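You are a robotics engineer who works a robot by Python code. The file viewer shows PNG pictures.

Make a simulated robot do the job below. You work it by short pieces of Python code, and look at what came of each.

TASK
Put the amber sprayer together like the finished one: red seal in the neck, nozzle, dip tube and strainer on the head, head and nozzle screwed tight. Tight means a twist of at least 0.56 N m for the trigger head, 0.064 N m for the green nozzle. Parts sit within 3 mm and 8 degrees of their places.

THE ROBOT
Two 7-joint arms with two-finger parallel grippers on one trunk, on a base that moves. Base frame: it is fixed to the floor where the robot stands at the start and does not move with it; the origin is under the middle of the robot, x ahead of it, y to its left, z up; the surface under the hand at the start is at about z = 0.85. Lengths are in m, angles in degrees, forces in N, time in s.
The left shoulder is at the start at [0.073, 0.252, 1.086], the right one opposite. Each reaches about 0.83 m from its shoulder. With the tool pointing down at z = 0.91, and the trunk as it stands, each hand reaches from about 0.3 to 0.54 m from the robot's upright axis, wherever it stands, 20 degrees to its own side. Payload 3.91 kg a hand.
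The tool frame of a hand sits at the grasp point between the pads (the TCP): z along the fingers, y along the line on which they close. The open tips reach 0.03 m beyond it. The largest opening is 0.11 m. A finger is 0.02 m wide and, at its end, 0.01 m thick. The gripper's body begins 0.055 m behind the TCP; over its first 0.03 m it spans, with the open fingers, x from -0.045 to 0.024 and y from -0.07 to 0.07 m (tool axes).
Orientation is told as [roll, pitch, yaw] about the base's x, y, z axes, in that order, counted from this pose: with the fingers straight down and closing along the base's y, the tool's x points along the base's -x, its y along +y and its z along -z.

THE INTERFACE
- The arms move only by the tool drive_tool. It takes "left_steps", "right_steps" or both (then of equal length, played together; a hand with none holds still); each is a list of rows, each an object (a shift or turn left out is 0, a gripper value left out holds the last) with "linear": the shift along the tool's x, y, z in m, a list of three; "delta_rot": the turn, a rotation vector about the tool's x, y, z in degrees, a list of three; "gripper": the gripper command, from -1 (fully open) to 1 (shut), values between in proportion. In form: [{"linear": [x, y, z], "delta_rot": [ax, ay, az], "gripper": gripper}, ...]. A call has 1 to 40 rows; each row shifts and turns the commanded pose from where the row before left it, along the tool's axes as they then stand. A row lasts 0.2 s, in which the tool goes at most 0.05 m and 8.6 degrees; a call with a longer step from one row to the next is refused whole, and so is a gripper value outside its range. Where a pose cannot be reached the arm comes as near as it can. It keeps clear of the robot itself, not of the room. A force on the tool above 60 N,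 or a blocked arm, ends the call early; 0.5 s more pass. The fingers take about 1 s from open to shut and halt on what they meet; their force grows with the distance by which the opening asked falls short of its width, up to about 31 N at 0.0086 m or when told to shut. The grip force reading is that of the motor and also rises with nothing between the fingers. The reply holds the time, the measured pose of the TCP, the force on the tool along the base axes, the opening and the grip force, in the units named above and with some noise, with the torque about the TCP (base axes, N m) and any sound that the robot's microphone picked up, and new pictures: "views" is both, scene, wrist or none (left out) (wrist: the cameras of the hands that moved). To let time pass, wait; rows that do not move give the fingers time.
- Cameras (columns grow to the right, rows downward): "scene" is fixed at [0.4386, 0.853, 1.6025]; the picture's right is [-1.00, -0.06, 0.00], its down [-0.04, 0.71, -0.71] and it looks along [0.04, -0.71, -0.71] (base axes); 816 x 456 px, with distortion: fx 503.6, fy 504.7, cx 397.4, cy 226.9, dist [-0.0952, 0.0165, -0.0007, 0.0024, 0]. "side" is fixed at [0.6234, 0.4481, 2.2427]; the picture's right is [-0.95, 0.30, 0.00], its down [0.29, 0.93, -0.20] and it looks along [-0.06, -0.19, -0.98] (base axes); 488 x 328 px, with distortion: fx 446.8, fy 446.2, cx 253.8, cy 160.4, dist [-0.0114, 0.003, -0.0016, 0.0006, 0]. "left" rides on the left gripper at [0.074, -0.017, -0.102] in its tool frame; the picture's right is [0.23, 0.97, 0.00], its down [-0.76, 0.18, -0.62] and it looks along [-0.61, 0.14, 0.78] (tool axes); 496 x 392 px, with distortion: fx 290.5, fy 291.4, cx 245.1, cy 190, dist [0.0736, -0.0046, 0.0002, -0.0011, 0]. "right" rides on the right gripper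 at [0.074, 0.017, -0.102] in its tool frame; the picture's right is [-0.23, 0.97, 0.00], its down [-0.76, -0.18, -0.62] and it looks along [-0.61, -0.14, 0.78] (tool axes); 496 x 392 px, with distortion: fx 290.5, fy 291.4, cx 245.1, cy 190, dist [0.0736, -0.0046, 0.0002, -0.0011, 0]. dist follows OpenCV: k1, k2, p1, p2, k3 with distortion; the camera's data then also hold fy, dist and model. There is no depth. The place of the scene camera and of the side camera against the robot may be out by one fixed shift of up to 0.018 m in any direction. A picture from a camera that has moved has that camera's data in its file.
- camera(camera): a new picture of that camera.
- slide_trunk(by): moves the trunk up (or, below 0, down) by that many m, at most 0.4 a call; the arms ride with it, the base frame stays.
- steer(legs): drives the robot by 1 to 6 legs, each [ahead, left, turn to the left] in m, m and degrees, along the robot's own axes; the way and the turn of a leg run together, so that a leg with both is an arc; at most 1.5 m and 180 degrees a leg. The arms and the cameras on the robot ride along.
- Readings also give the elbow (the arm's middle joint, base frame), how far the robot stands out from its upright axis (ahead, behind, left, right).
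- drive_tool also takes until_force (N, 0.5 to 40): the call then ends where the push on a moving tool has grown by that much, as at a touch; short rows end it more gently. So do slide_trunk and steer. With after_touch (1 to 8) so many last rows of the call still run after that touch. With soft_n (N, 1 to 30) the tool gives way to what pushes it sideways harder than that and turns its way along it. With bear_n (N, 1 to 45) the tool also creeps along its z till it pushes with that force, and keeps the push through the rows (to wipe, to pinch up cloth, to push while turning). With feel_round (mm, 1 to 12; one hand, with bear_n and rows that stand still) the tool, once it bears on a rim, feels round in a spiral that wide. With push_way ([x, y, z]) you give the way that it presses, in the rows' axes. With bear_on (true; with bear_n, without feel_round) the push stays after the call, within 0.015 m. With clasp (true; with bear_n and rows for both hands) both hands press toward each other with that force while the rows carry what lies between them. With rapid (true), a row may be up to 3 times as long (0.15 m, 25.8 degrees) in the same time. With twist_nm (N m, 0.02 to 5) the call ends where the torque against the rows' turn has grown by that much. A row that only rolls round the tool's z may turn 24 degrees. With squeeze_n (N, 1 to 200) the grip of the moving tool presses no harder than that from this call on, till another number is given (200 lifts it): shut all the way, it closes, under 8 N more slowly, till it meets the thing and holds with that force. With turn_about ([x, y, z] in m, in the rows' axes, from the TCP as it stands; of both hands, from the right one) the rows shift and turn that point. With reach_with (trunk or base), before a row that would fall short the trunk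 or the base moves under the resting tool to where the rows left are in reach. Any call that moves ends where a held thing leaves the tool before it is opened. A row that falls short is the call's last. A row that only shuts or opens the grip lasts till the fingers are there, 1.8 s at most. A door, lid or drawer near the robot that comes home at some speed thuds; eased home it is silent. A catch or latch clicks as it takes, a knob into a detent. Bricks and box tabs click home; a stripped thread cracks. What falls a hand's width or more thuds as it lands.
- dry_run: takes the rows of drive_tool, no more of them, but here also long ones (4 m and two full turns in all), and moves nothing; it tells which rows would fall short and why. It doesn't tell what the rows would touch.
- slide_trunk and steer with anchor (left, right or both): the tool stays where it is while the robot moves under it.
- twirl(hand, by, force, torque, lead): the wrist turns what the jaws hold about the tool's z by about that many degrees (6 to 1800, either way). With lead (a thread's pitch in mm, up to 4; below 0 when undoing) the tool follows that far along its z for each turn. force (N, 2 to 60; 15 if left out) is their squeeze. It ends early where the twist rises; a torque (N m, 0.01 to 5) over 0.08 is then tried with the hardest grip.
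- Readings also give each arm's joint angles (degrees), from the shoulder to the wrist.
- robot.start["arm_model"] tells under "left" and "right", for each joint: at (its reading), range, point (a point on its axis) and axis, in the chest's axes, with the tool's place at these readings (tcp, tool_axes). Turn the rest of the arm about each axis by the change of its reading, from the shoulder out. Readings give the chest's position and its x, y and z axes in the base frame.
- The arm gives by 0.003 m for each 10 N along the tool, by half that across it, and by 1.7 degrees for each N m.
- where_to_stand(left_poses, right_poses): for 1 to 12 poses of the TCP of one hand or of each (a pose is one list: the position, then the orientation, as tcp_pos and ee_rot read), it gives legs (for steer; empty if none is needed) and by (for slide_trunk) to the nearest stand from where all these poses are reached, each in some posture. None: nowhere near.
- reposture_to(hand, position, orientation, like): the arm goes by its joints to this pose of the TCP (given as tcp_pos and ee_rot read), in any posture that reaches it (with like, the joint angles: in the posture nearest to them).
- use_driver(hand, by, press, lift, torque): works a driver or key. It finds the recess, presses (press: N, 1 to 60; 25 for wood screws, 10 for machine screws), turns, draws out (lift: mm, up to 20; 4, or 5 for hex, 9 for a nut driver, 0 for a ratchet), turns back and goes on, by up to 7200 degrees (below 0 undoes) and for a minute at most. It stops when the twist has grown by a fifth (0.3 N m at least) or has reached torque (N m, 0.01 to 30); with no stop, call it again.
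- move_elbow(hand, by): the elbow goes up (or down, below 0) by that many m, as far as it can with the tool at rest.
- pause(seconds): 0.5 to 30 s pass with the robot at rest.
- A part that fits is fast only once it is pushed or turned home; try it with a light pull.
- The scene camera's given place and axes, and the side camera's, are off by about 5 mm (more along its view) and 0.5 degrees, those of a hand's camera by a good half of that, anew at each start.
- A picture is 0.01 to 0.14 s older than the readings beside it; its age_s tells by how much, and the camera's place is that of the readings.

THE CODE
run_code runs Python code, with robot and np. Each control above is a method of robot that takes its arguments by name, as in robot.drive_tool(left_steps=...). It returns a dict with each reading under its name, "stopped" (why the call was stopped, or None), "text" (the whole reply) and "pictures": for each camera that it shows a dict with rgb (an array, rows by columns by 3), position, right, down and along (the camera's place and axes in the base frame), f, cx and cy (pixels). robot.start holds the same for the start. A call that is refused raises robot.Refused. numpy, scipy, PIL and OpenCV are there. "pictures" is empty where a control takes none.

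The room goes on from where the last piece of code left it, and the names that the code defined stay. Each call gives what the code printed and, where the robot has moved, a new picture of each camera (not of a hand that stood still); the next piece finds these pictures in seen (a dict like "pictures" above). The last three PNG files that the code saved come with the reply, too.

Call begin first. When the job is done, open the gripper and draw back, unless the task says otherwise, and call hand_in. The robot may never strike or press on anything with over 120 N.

Request:
begin()

```text
The code runs in /workdir/runs/start0.
t: 0.0
left_tcp_pos: [0.4119, 0.4446, 1.2467]
left_ee_rot: [0.0, 0.0, 0.1]
left_force: [-0.3, 0.6, -0.4]
left_moment: [0.0, -0.02, 0.01]
left_grip_width: 0.1098
left_finger_force: 0.0
left_joint angles: [22.0, 131.9, 30.8, 81.2, 130.9, -110.1, 13.8]
left_elbow: [0.1359, 0.4884, 1.3147]
right_tcp_pos: [0.4308, 0.0271, 1.221]
right_ee_rot: [0.0, 0.0, 0.0]
right_force: [-0.2, -0.3, 0.3]
right_moment: [-0.02, 0.0, 0.01]
right_grip_width: 0.11
right_finger_force: 0.1
right_joint angles: [152.4, 1.9, -73.2, 70.2, -63.6, 115.2, -101.0]
right_elbow: [0.3522, -0.2353, 1.2671]
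trunk travel left (down, up): [-0.35, 0.164]
robot x, y, heading: [-0.0021, 0.0011, -0.1]
stands out: [0.476, 0.306, 0.566, 0.315]
chest position: [0.0558, -0.0012, 1.0956]
chest axes: [[0.8595, 0.0, -0.5112], [0.0, 1.0, 0.0], [0.5112, 0.0, 0.8595]]
at 0 s; pictures: scene, right, left, side
```

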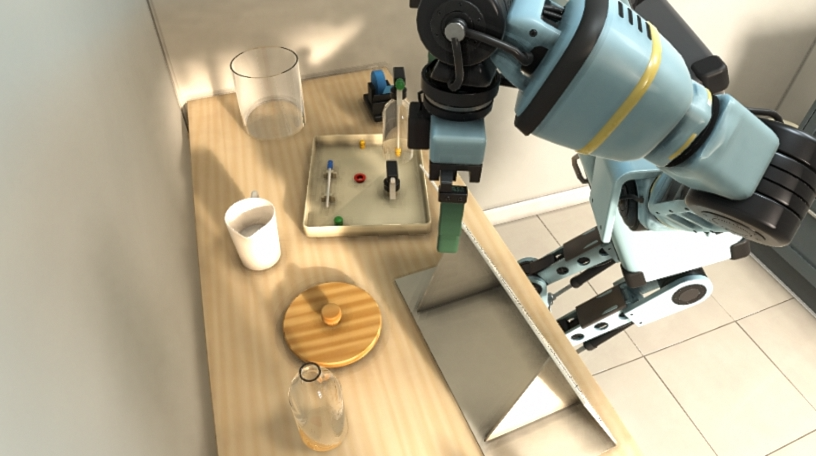

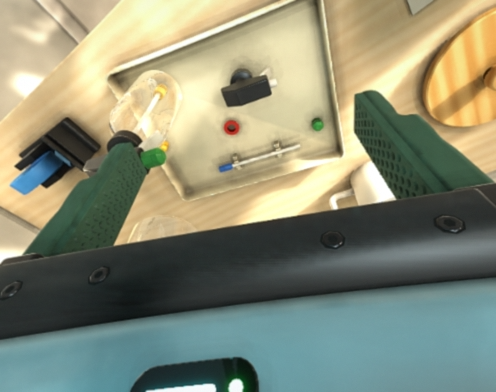

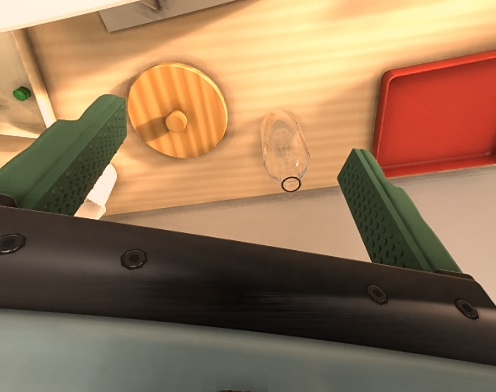

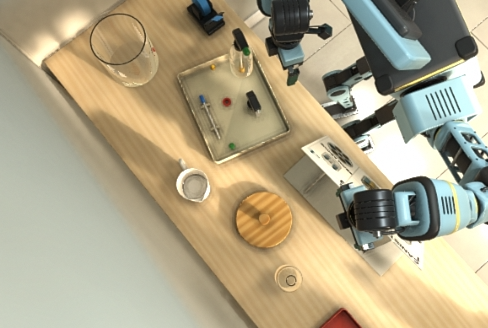

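```python
import cv2, json
from PIL import Image
S=robot.start
print(S.keys())
print(S['text'])
print(json.dumps(S['arm_model'],default=str))
for k,p in S['pictures'].items():
    print(k,{a:b for a,b in p.items() if a!='rgb'})
def crop(p,x0,y0,x1,y1,s,name):
    im=p['rgb'] if isinstance(p,dict) else p
    c=im[y0:y1,x0:x1]
    c=cv2.resize(c,None,fx=s,fy=s,interpolation=cv2.INTER_CUBIC)
    Image.fromarray(c).save(name)
crop(S['pictures']['scene'],290,50,470,250,5,'a.png')
crop(S['pictures']['right'],80,0,360,220,4,'b.png')
crop(S['pictures']['side'],160,0,440,310,3.5,'c.png')
```

```text
dict_keys(['stopped', 'text', 't', 'left_tcp_pos', 'left_ee_rot', 'left_force', 'left_moment', 'left_grip_width', 'left_finger_force', 'left_joint angles', 'left_elbow', 'right_tcp_pos', 'right_ee_rot', 'right_force', 'right_moment', 'right_grip_width', 'right_finger_force', 'right_joint angles', 'right_elbow', 'trunk travel left (down, up)', 'robot x, y, heading', 'stands out', 'chest position', 'chest axes', 'pictures', 'arm_model'])
t: 0.0
left_tcp_pos: [0.4119, 0.4446, 1.2467]
left_ee_rot: [0.0, 0.0, 0.1]
left_force: [-0.3, 0.6, -0.4]
left_moment: [0.0, -0.02, 0.01]
left_grip_width: 0.1098
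left_finger_force: 0.0
left_joint angles: [22.0, 131.9, 30.8, 81.2, 130.9, -110.1, 13.8]
left_elbow: [0.1359, 0.4884, 1.3147]
right_tcp_pos: [0.4308, 0.0271, 1.221]
right_ee_rot: [0.0, 0.0, 0.0]
right_force: [-0.2, -0.3, 0.3]
right_moment: [-0.02, 0.0, 0.01]
right_grip_width: 0.11
right_finger_force: 0.1
right_joint angles: [152.4, 1.9, -73.2, 70.2, -63.6, 115.2, -101.0]
right_elbow: [0.3522, -0.2353, 1.2671]
trunk travel left (down, up): [-0.35, 0.164]
robot x, y, heading: [-0.0021, 0.0011, -0.1]
stands out: [0.476, 0.306, 0.566, 0.315]
chest position: [0.0558, -0.0012, 1.0956]
chest axes: [[0.8595, 0.0, -0.5112], [0.0, 1.0, 0.0], [0.5112, 0.0, 0.8595]]
{"left": {"at": [22.03, 131.94, 30.75, 81.24, 130.95, -110.09, 13.83], "range": [[-66.0, 170.0], [-23.0, 147.0], [-147.0, 147.0], [2.0, 144.0], [-164.0, 164.0], [-115.0, 115.0], [-172.0, 172.0]], "point": [[0.02, 0.182, 0.0], [0.02, 0.252, 0.0], [-0.005, 0.3263, 0.0619], [-0.0438, 0.4893, 0.2264], [0.0056, 0.4909, 0.3166], [0.1326, 0.444, 0.4756], [0.1607, 0.444, 0.4284]], "axis": [[0.0, -1.0, 0.0], [0.927, 0.0, 0.375], [0.2507, -0.7439, -0.6195], [0.7137, 0.5744, -0.4008], [-0.6082, 0.2244, -0.7614], [-0.2054, -0.971, -0.1221], [-0.5111, 0.0, 0.8595]], "slides": [false, false, false, false, false, false, false], "tcp": [0.2297, 0.444, 0.3123], "tool_axes": [[-0.8595, 0.0, -0.5111], [0.0, 1.0, 0.0], [0.5111, 0.0, -0.8595]]}, "right": {"at": [152.36, 1.92, -73.19, 70.16, -63.57, 115.16, -100.98], "range": [[-66.0, 170.0], [-23.0, 147.0], [-147.0, 147.0], [2.0, 144.0], [-164.0, 164.0], [-115.0, 115.0], [-172.0, 172.0]], "point": [[0.02, -0.182, 0.0], [0.02, -0.252, 0.0], [0.0663, -0.2553, 0.0884], [0.167, -0.2344, 0.2995], [0.1757, -0.1578, 0.3674], [0.1612, 0.0279, 0.4622], [0.1893, 0.0279, 0.4149]], "axis": [[0.0, -1.0,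 0.0], [0.8859, 0.0, -0.4639], [0.4636, -0.0335, 0.8854], [-0.8525, -0.289, 0.4355], [-0.0697, 0.8886, 0.4534], [-0.8434, 0.1903, -0.5025], [0.5119, 0.0, -0.8591]], "slides": [false, false, false, false, false, false, false], "tcp": [0.2584, 0.0278, 0.2989], "tool_axes": [[-0.8591, -0.0001, -0.5119], [0.0, 1.0, -0.0001], [0.5119, 0.0, -0.8591]]}}
scene {'position': array([0.4386, 0.853 , 1.6025]), 'right': array([-0.9981, -0.0615,  0.    ]), 'down': array([-0.0435,  0.7062, -0.7067]), 'along': array([ 0.0435, -0.7054, -0.7075]), 'f': 503.6, 'cx': 397.4, 'cy': 226.9, 'fy': 504.7, 'dist': array([-0.0952,  0.0165, -0.0007,  0.0024,  0.    ]), 'model': 'radial', 'age_s': 0.026}
right {'position': array([0.3581, 0.0444, 1.323 ]), 'right': array([2.266e-01, 9.740e-01, 8.000e-04]), 'down': array([ 0.7607, -0.1775,  0.6243]), 'along': array([ 0.6083, -0.1408, -0.7811]), 'f': 290.5, 'cx': 245.1, 'cy': 190.0, 'fy': 291.4, 'dist': array([ 0.0736, -0.0046,  0.0002, -0.0011,  0.    ]), 'model': 'radial', 'age_s': 0.04}
left {'position': array([0.3389, 0.4279, 1.3506]), 'right': array([-2.265e-01,  9.740e-01, -7.000e-04]), 'down': array([0.7607, 0.1774, 0.6244]), 'along': array([ 0.6083,  0.1409, -0.7811]), 'f': 290.5, 'cx': 245.1, 'cy': 190.0, 'fy': 291.4, 'dist': array([ 0.0736, -0.0046,  0.0002, -0.0011,  0.    ]), 'model': 'radial', 'age_s': 0.052}
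side {'position': array([0.6234, 0.4481, 2.2427]), 'right': array([-0.9544,  0.2985,  0.    ]), 'down': array([ 0.2922,  0.9345, -0.2031]), 'along': array([-0.0606, -0.1938, -0.9792]), 'f': 446.8, 'cx': 253.8, 'cy': 160.4, 'fy': 446.2, 'dist': array([-0.0114,  0.003 , -0.0016,  0.0006,  0.    ]), 'model': 'radial', 'age_s': 0.055}
at 0 s; pictures: a.png, b.png, c.png
```

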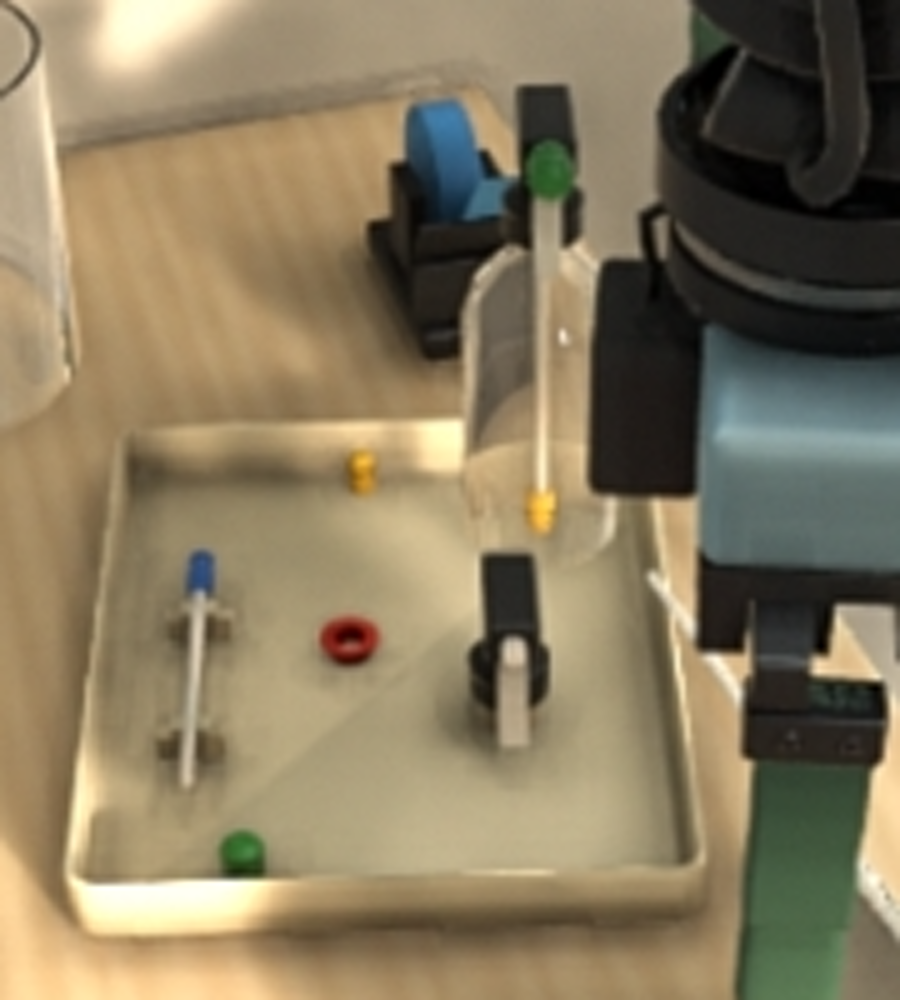

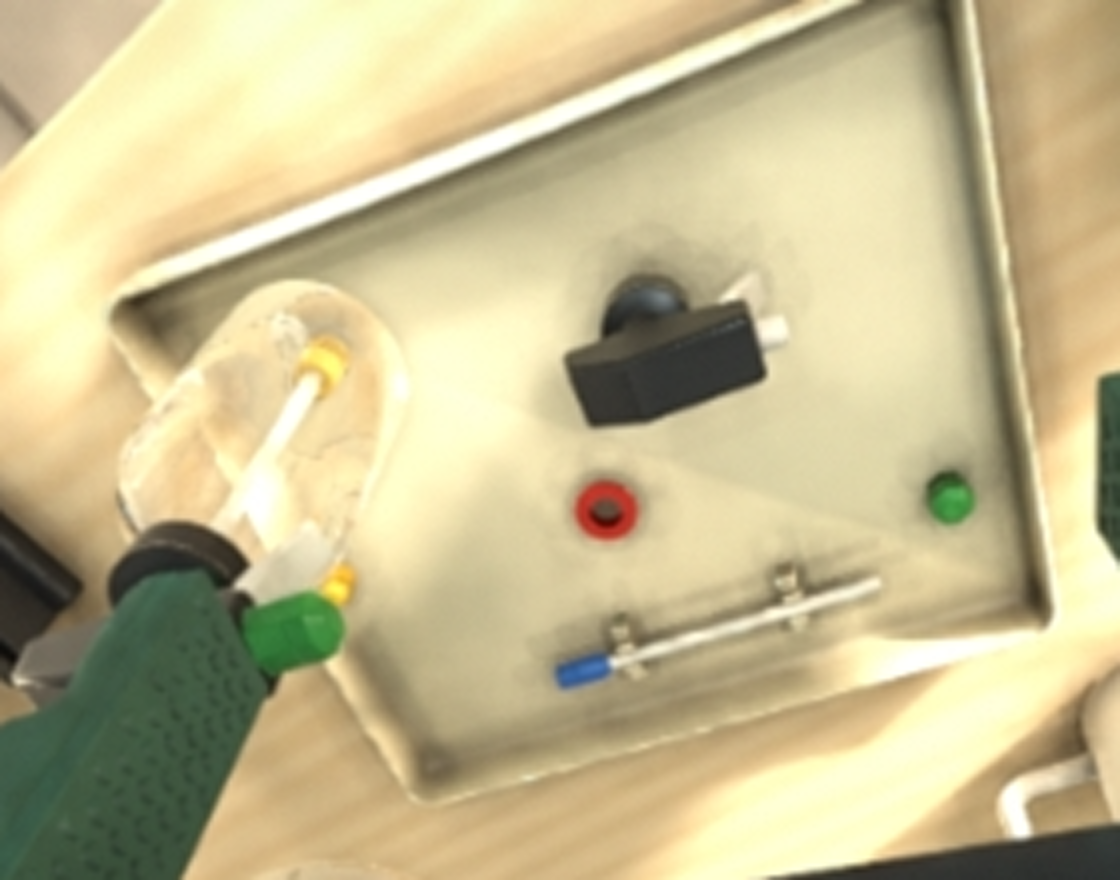

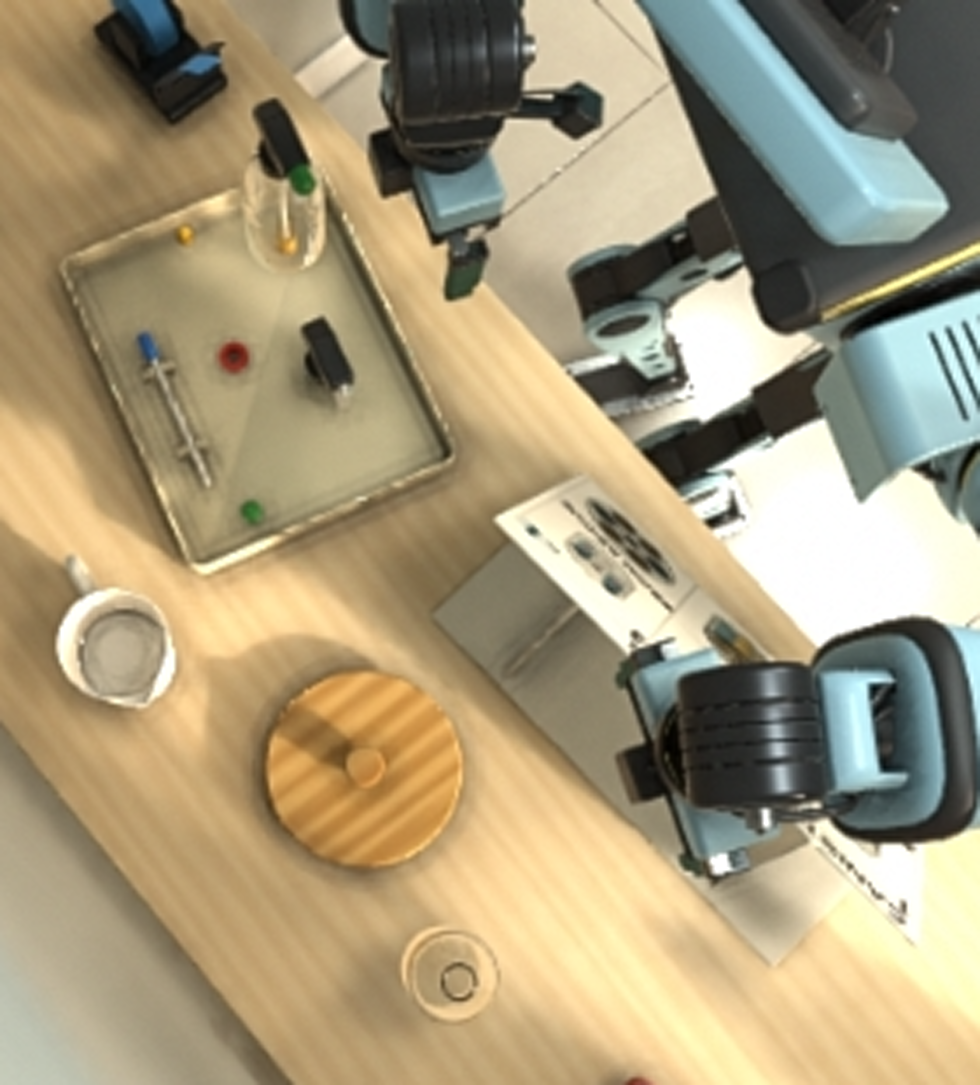

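```python
from scipy.spatial.transform import Rotation as Rot
np.set_printoptions(precision=4,suppress=True)
R0=np.diag([-1.,1,-1])
def rpy2R(r): return Rot.from_euler('xyz',r,degrees=True).as_matrix()@R0
def R2rpy(R): return Rot.from_matrix(R@R0.T).as_euler('xyz',degrees=True)
def Kof(p): return np.array([[p['f'],0,p['cx']],[0,p['fy'],p['cy']],[0,0,1.]])
def Rof(p): return np.array([p['right'],p['down'],p['along']],float)
def ray(p,u,v):
    n=cv2.undistortPoints(np.array([[[u,v]]],float),Kof(p),np.array(p['dist'],float))[0,0]
    d=Rof(p).T@np.array([n[0],n[1],1.]); return np.array(p['position'],float),d/np.linalg.norm(d)
def onz(p,u,v,z):
    o,d=ray(p,u,v); return o+d*(z-o[2])/d[2]
def proj(p,X):
    X=np.atleast_2d(np.array(X,float)); c=(X-p['position'])@Rof(p).T
    uv,_=cv2.projectPoints(c,np.zeros(3),np.zeros(3),Kof(p),np.array(p['dist'],float)); return uv[:,0].squeeze()
def tri(*obs):
    A=np.zeros((3,3));b=np.zeros(3);rs=[]
    for p,u,v in obs:
        o,d=ray(p,u,v);M=np.eye(3)-np.outer(d,d);A+=M;b+=M@o;rs.append((o,M))
    X=np.linalg.solve(A,b)
    return X,np.array([np.linalg.norm(M@(X-o)) for o,M in rs])
P=S['pictures'];sc,sd,pr,pl=P['scene'],P['side'],P['right'],P['left']
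print('seal',tri((sc,360,178),(sd,226.7,102),(pr,231.5,127.5)))
print('nozzle',tri((sc,338.5,220),(sd,232,146.3),(pr,317.5,124.5)))
print('strainer',tri((sc,362.3,144),(sd,212.8,67),(pr,165,146)))
print('blue',tri((sc,330.3,164.5),(sd,202.3,99),(pr,226,168)))
print('tube end',tri((sc,327.5,206.5),(sd,219.7,138.3),(pr,300,145.5)))
print('fin nozzle',tri((sc,399.8,84),(sd,246.3,51),(pr,156,158)))
print('fin strainer',tri((sc,398.3,152),(sd,242,70),(pr,160,92)))
print('head spout',tri((sc,392.6,180),(sd,258.5,111),(pr,274,83)))
print('neck',tri((sc,310,372),(sd,291,280.5),(pl,291,184)))
print('lidknob',tri((sc,331,312),(sd,264.5,219),(pl,176,121)))
print('card top corner',tri((sc,420,165),(sd,302,148)))
for n,(u,v) in dict(c1=(327,136),c2=(423,269),base1=(284,175),base2=(381,275),edge1=(215,0),edge2=(352,143),edge3=(487,283),back1=(43,62),back2=(240,310)).items(): print(n,onz(sd,u,v,0.85))
```

```text
seal (array([ 0.5716, -0.0291,  0.8732]), array([0.007 , 0.0076, 0.0008]))
nozzle (array([0.5986, 0.114 , 0.8758]), array([0.008 , 0.0079, 0.0016]))
strainer (array([ 0.5801, -0.1539,  0.8763]), array([0.007 , 0.0083, 0.0037]))
blue (array([ 0.6429, -0.058 ,  0.8848]), array([0.0073, 0.007 , 0.0014]))
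tube end (array([0.6274, 0.0804, 0.8819]), array([0.0072, 0.0072, 0.0009]))
fin nozzle (array([ 0.4856, -0.0773,  1.0859]), array([0.0059, 0.0091, 0.0047]))
fin strainer (array([ 0.4903, -0.1186,  0.8806]), array([0.0061, 0.0043, 0.002 ]))
head spout (array([0.4913, 0.0512, 0.9391]), array([0.0074, 0.0088, 0.0017]))
neck (array([0.5597, 0.546 , 1.0351]), array([0.0078, 0.008 , 0.0025]))
lidknob (array([0.5712, 0.3657, 0.9076]), array([0.0092, 0.008 , 0.0014]))
card top corner (array([0.4339, 0.2338, 1.1216]), array([0.0081, 0.0081]))
c1 [0.2883 0.1662 0.85  ]
c2 [0.1477 0.6482 0.85  ]
base1 [0.4602 0.246  0.85  ]
base2 [0.2757 0.6264 0.85  ]
edge1 [ 0.4964 -0.4058  0.85  ]
edge2 [0.2194 0.2121 0.85  ]
edge3 [-0.0219  0.7452  0.85  ]
back1 [ 1.1102 -0.3587  0.85  ]
back2 [0.7128 0.5959 0.85  ]
at 0 s; pictures: none, as the robot has not moved
```

```python
for uv in [(762,236),(816,310),(790,280),(480,225),(590,195),(520,300)]: print(uv,onz(sc,*uv,0))
print(tri((sc,420,165),(sd,302,148)))
crop(sd,270,110,450,300,5,'a.png')
crop(sc,380,130,816,456,2.3,'b.png')
ST=dict(S)
def upd(r):
    global ST
    ST=dict(ST); ST.update({k:v for k,v in r.items() if k!='pictures'}); return r
def pose(h): return np.array(ST[h+'_tcp_pos'],float), rpy2R(ST[h+'_ee_rot'])
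def rows_between(p0,Ra,p1,Rb,n=None,lin=0.04,ang=7.5):
    rv=Rot.from_matrix(Ra.T@Rb).as_rotvec()
    if n is None: n=max(1,int(np.ceil(np.linalg.norm(p1-p0)/lin)),int(np.ceil(np.degrees(np.linalg.norm(rv))/ang)))
    rows=[];R=Ra.copy()
    for i in range(n):
        rows.append({'linear':list(map(float,R.T@((p1-p0)/n))),'delta_rot':list(map(float,np.degrees(rv/n)))})
        R=R@Rot.from_rotvec(rv/n).as_matrix()
    return rows
def dry(h,*wps):
    p,R=pose(h);rows=[]
    for q,Rq in wps:
        q=np.array(q,float); Rq=rpy2R(Rq) if np.ndim(Rq)==1 else Rq
        rows+=rows_between(p,R,q,Rq,lin=0.1,ang=20);p,R=q,Rq
    return robot.dry_run(**{h+'_steps':rows})['text']
print(dry('left',([0.25,0.45,1.28],[0,0,0])))
print(dry('left',([0.2,0.45,1.28],[0,-10,0])))
```

```text
(762, 236) [-1.1458 -0.7877  0.    ]
(816, 310) [-1.1928 -0.3706  0.    ]
(790, 280) [-1.155  -0.5266  0.    ]
(480, 225) [ 0.1652 -0.7797  0.    ]
(590, 195) [-0.3836 -1.0204  0.    ]
(520, 300) [ 0.0288 -0.3677  0.    ]
(array([0.4339, 0.2338, 1.1216]), array([0.0081, 0.0081]))
every row is in reach
every row is in reach
at 0 s; pictures: scene, side, a.png, b.png
```

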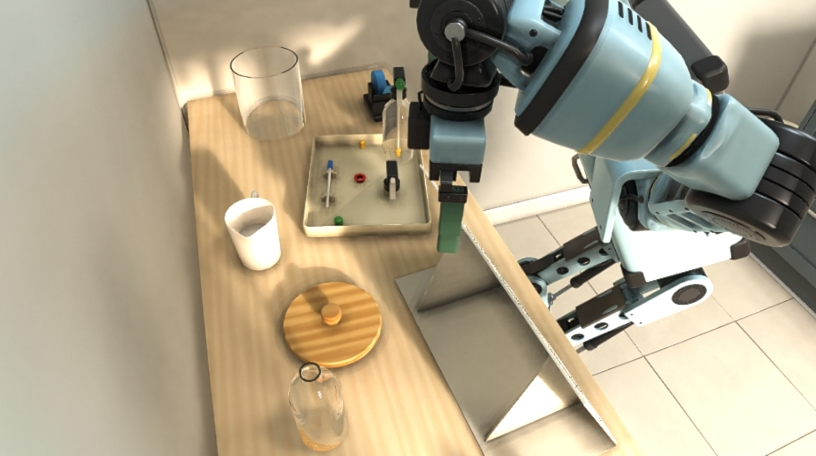

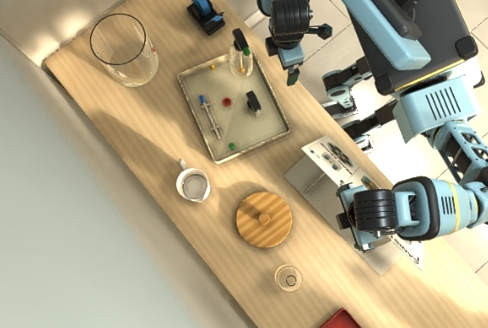

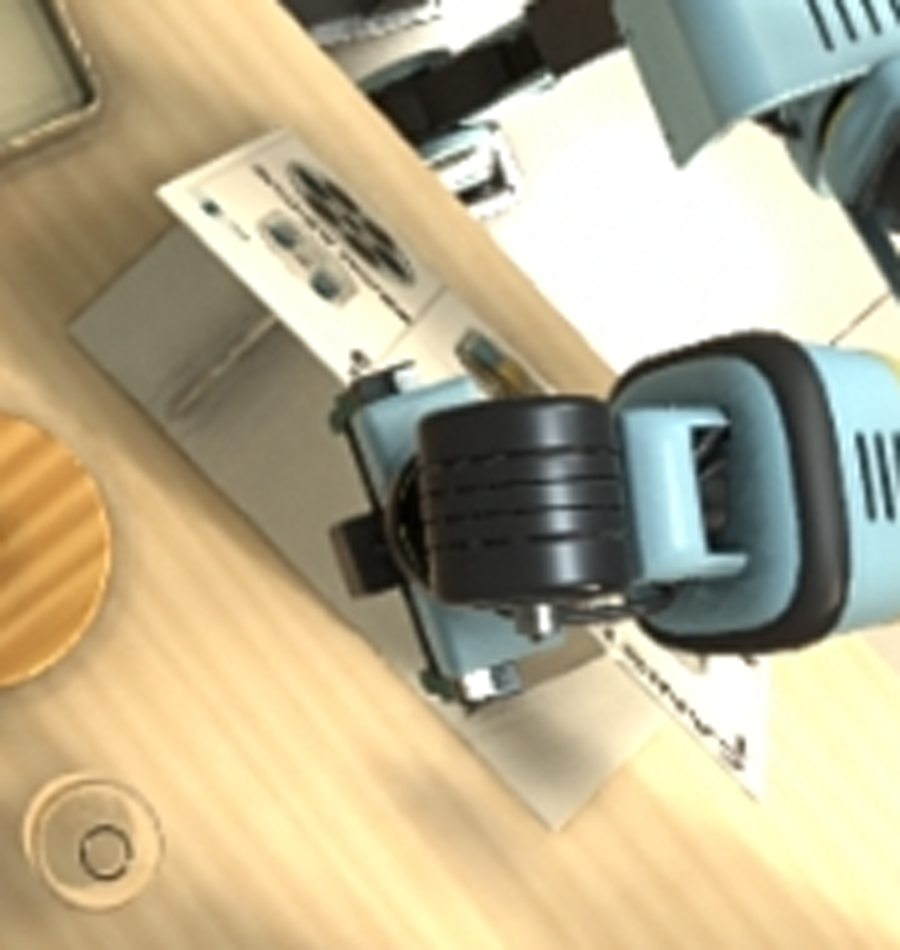

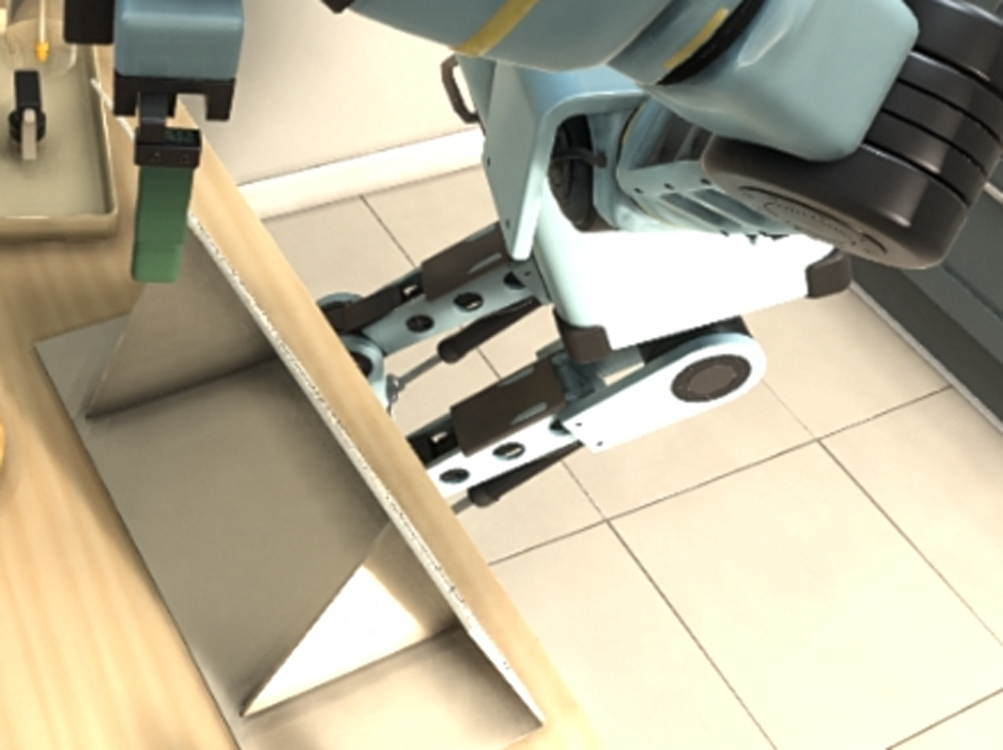

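```python
r=upd(robot.slide_trunk(by=0.04))
r=upd(robot.steer(legs=[[-0.38,0,0]]))
print(r['text'])
```

```text
t: 4.1
left_tcp_pos: [0.0353, 0.4437, 1.2871]
left_ee_rot: [0.0, -0.1, 0.0]
left_force: [-0.1, -0.6, 0.1]
left_moment: [-0.02, 0.03, -0.03]
left_grip_width: 0.1098
left_finger_force: 0.1
left_joint angles: [16.9, 131.8, 32.8, 79.9, 130.0, -110.4, 13.9]
left_elbow: [-0.243, 0.4904, 1.3512]
right_tcp_pos: [0.052, 0.0268, 1.261]
right_ee_rot: [0.0, -0.1, -0.2]
right_force: [-0.8, 0.5, -0.3]
right_moment: [0.0, 0.01, -0.03]
right_grip_width: 0.11
right_finger_force: 0.1
right_joint angles: [149.4, 1.6, -74.0, 68.6, -64.0, 115.1, -102.5]
right_elbow: [-0.0323, -0.2341, 1.3106]
trunk travel left (down, up): [-0.39, 0.124]
robot x, y, heading: [-0.3807, 0.0058, -0.3]
stands out: [0.476, 0.294, 0.566, 0.315]
chest position: [-0.3309, 0.0002, 1.1365]
chest axes: [[0.8853, -0.0019, -0.4651], [0.0021, 1.0, 0.0], [0.4651, -0.001, 0.8853]]
at 4 s; pictures: scene, right, left, side
```

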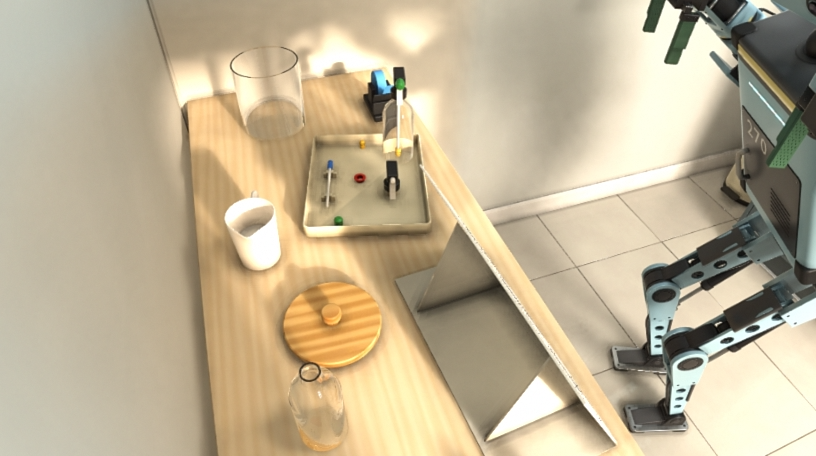

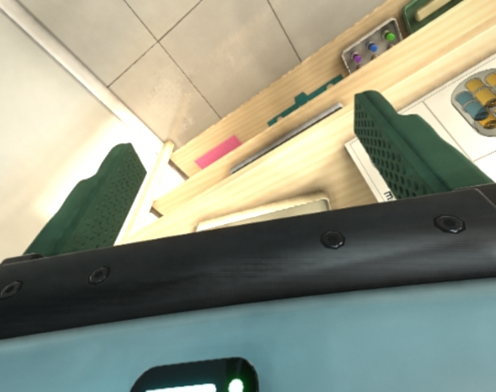

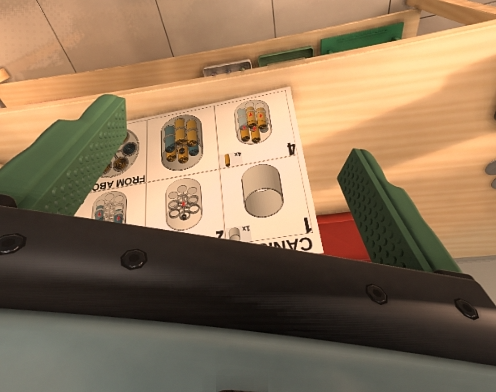

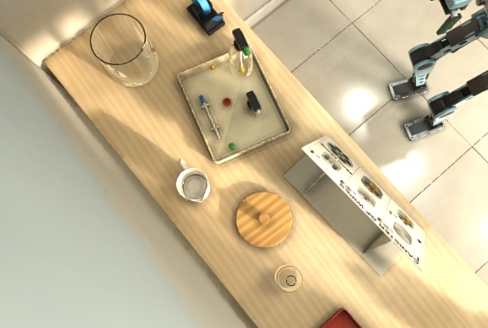

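```python
def toR(R): return rpy2R(R) if np.ndim(R)==1 else np.array(R)
def brief(r,hs=('left','right')):
    for h in hs:
        print(h,'pos',r[h+'_tcp_pos'],'rot',r[h+'_ee_rot'],'F',r[h+'_force'],'M',r[h+'_moment'],'w',r[h+'_grip_width'],'ff',r[h+'_finger_force'],'q',r[h+'_joint angles'])
    if r['stopped']: print('STOPPED',r['stopped'])
    known=('t:','left_','right_','trunk travel','robot x','stands out','chest ')
    for l in r['text'].split('\n'):
        if not l.startswith(known): print('   >',l)
def go(h,q=None,Rq=None,grip=None,lin=0.04,ang=7.5,hold=0,n=None,quiet=False,**kw):
    p,R=pose(h)
    q=p if q is None else np.array(q,float); Rq=R if Rq is None else toR(Rq)
    rows=rows_between(p,R,q,Rq,n=n,lin=lin,ang=ang)
    if grip is not None:
        for x in rows: x['gripper']=float(grip)
    rows+=[{'linear':[0,0,0]} for _ in range(hold)]
    while rows:
        r=upd(robot.drive_tool(**{h+'_steps':rows[:40]},**kw)); rows=rows[40:]
        if r['stopped']: break
    if not quiet: brief(r,(h,))
    return r
def cam(c):
    r=robot.camera(camera=c); upd(r); return r['pictures'][c]
def show(p,name,s=2,rot=False,box=None):
    im=p['rgb']
    if box: im=im[box[1]:box[3],box[0]:box[2]]
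    im=cv2.resize(im,None,fx=s,fy=s,interpolation=cv2.INTER_CUBIC)
    if rot: im=im[::-1,::-1]
    Image.fromarray(np.ascontiguousarray(im)).save(name)
go('left',[0.12,0.46,1.40],[0,-45,20])
p=cam('left');show(p,'a.png',2,True)
```

```text
left pos [0.1178, 0.4578, 1.4006] rot [0.1, -45.2, 19.9] F [0.2, 0.0, -0.3] M [-0.01, 0.0, 0.04] w 0.1098 ff 0.1 q [22.7, 136.1, 34.6, 78.5, 110.1, -79.7, 33.1]
   > left joints allow a turn about the tool's z of: [200.0, -140.0]
at 6 s; pictures: scene, left, side, a.png
```

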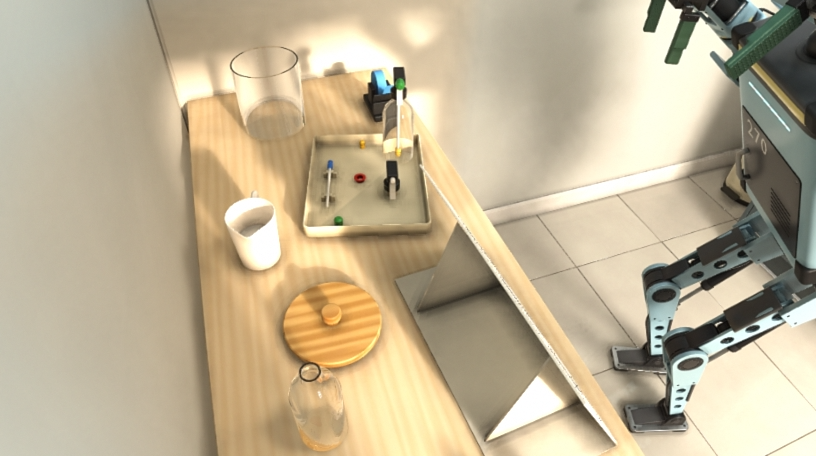

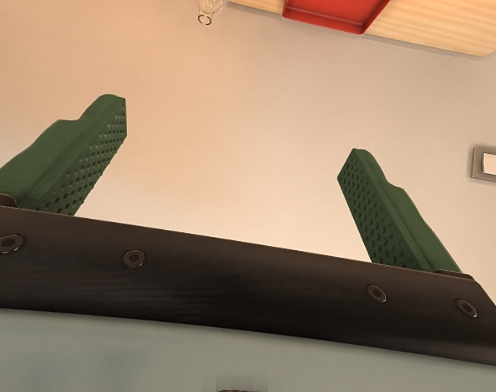

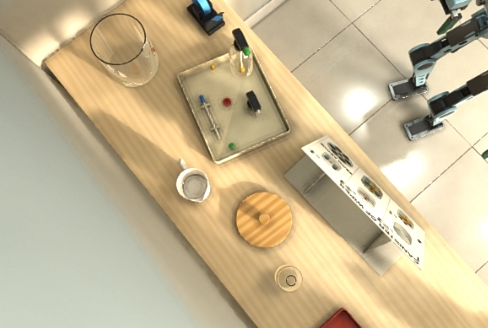

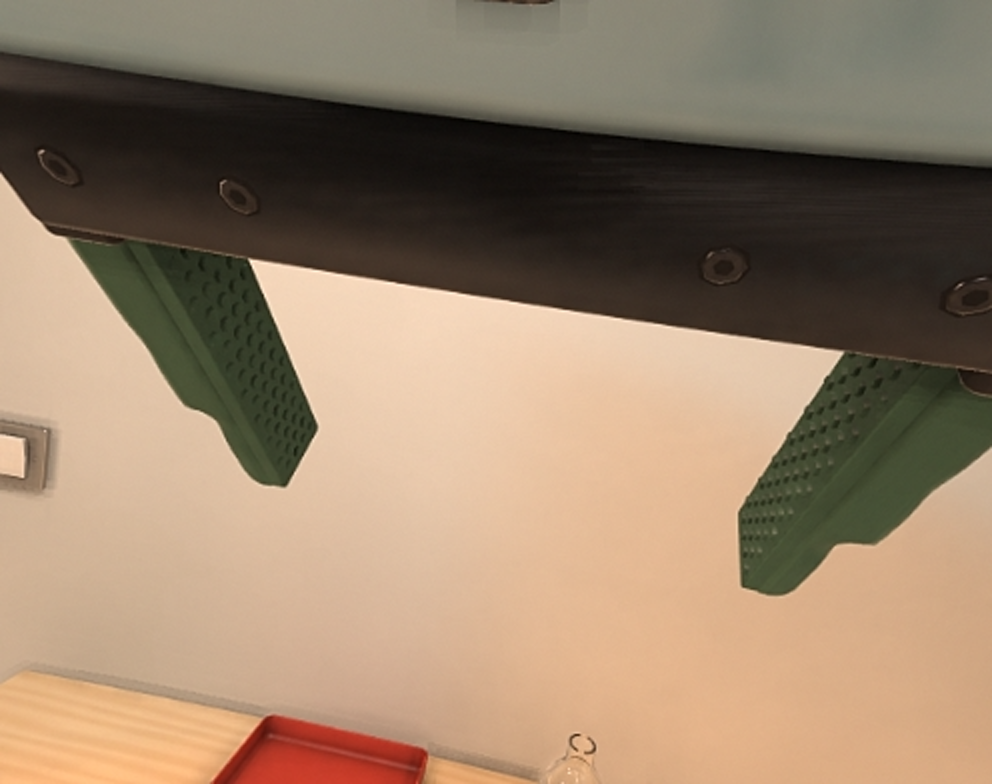

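```python
go('left',[0.12,0.46,1.40],[0,-12,25])
p=cam('left');show(p,'a.png',2,True)
```

```text
left pos [0.1194, 0.4613, 1.3979] rot [-0.4, -16.1, 24.4] F [0.0, -0.6, -0.2] M [-0.02, 0.0, 0.0] w 0.1098 ff 0.1 q [-1.4, 146.9, 54.3, 38.4, 112.2, -114.6, 20.4]
   > left hand out of reach, approached as far as the arm can: row 5 (row 5: joint 2, 6 at its end (1 is at the shoulder); short by 0.002 m and 4.0 degrees)
   > left joints allow a turn about the tool's z of: [190.0, -150.0]
at 8 s; pictures: scene, left, side, a.png
```

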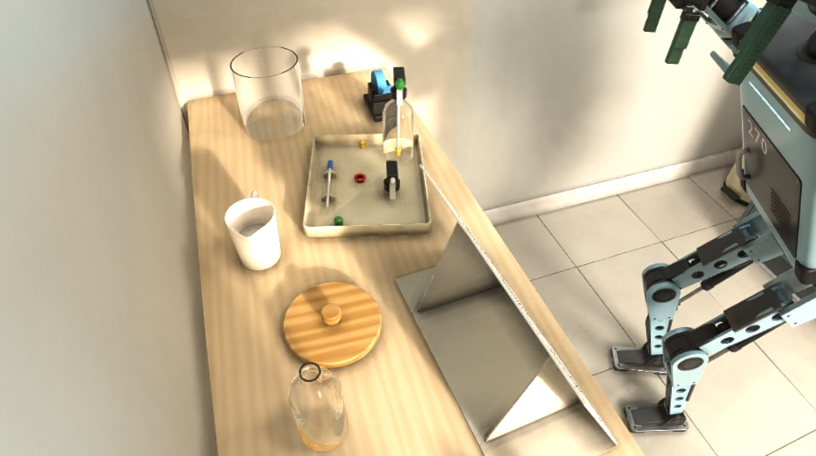

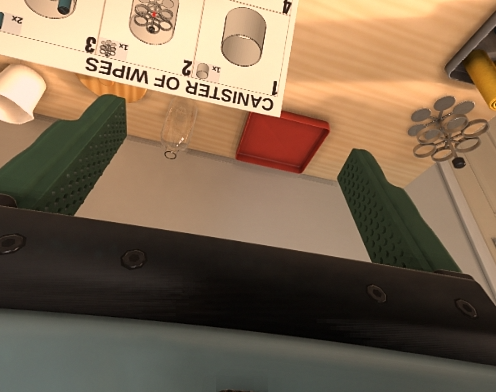

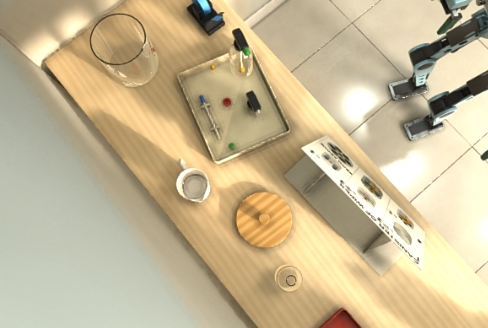

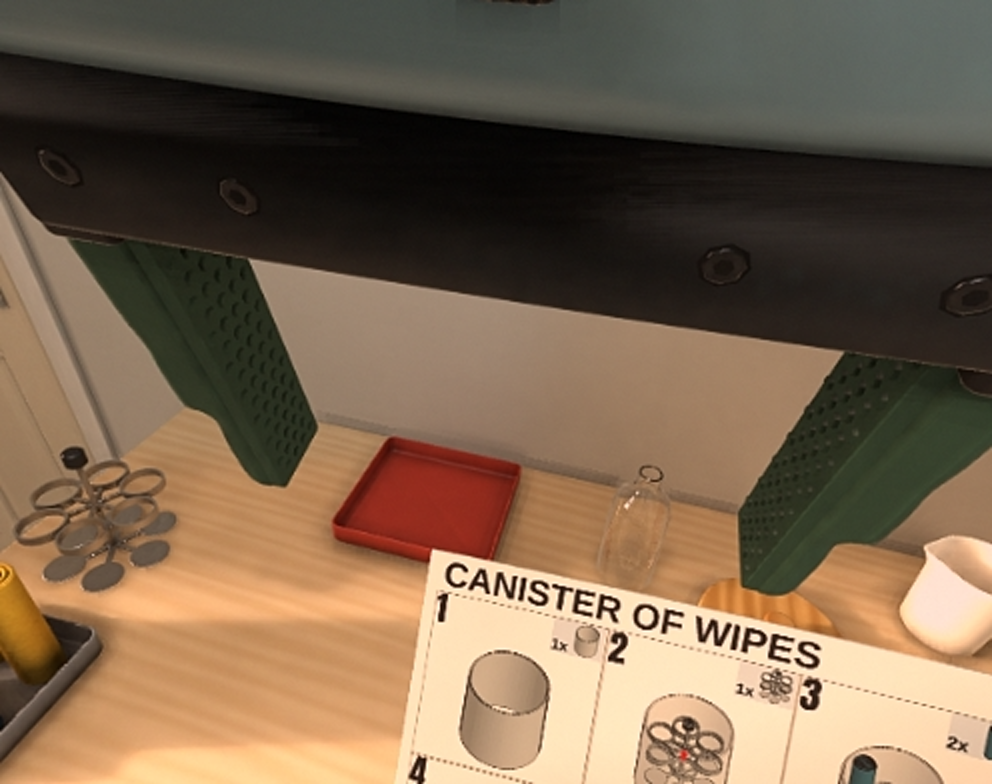

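```python
go('left',[0.03,0.52,1.33],[0,-10,65])
p=cam('left');show(p,'a.png',2,True)
go('left',[0.0,0.40,1.2],[0,5,20])
p=cam('left');show(p,'b.png',2,True)
go('right',[0.02,-0.1,1.1],[0,0,10])
p=cam('right');show(p,'c.png',2,True)
```

```text
left pos [0.0318, 0.5184, 1.3288] rot [0.1, -10.3, 65.2] F [-0.6, 0.2, 0.3] M [0.05, 0.02, -0.03] w 0.1098 ff 0.0 q [16.2, 131.3, 35.8, 68.5, 114.5, -115.6, 65.9]
   > left joints allow a turn about the tool's z of: [230.0, -110.0]
left pos [-0.0024, 0.4001, 1.2007] rot [-0.3, 5.0, 20.1] F [0.0, 0.4, 0.0] M [0.03, 0.0, -0.02] w 0.1098 ff 0.1 q [21.2, 123.7, 29.0, 102.6, 131.8, -103.2, 47.7]
   > left joints allow a turn about the tool's z of: [230.0, -140.0]
right pos [0.021, -0.0984, 1.0997] rot [0.0, -0.2, 10.1] F [0.3, -0.1, 0.0] M [-0.02, 0.03, -0.01] w 0.11 ff 0.1 q [138.6, 30.9, -84.5, 113.2, -67.0, 97.4, -105.5]
   > right joints allow a turn about the tool's z of: [290.0, -70.0]
at 13 s; pictures: scene, right, left, side, a.png, b.png, c.png
```

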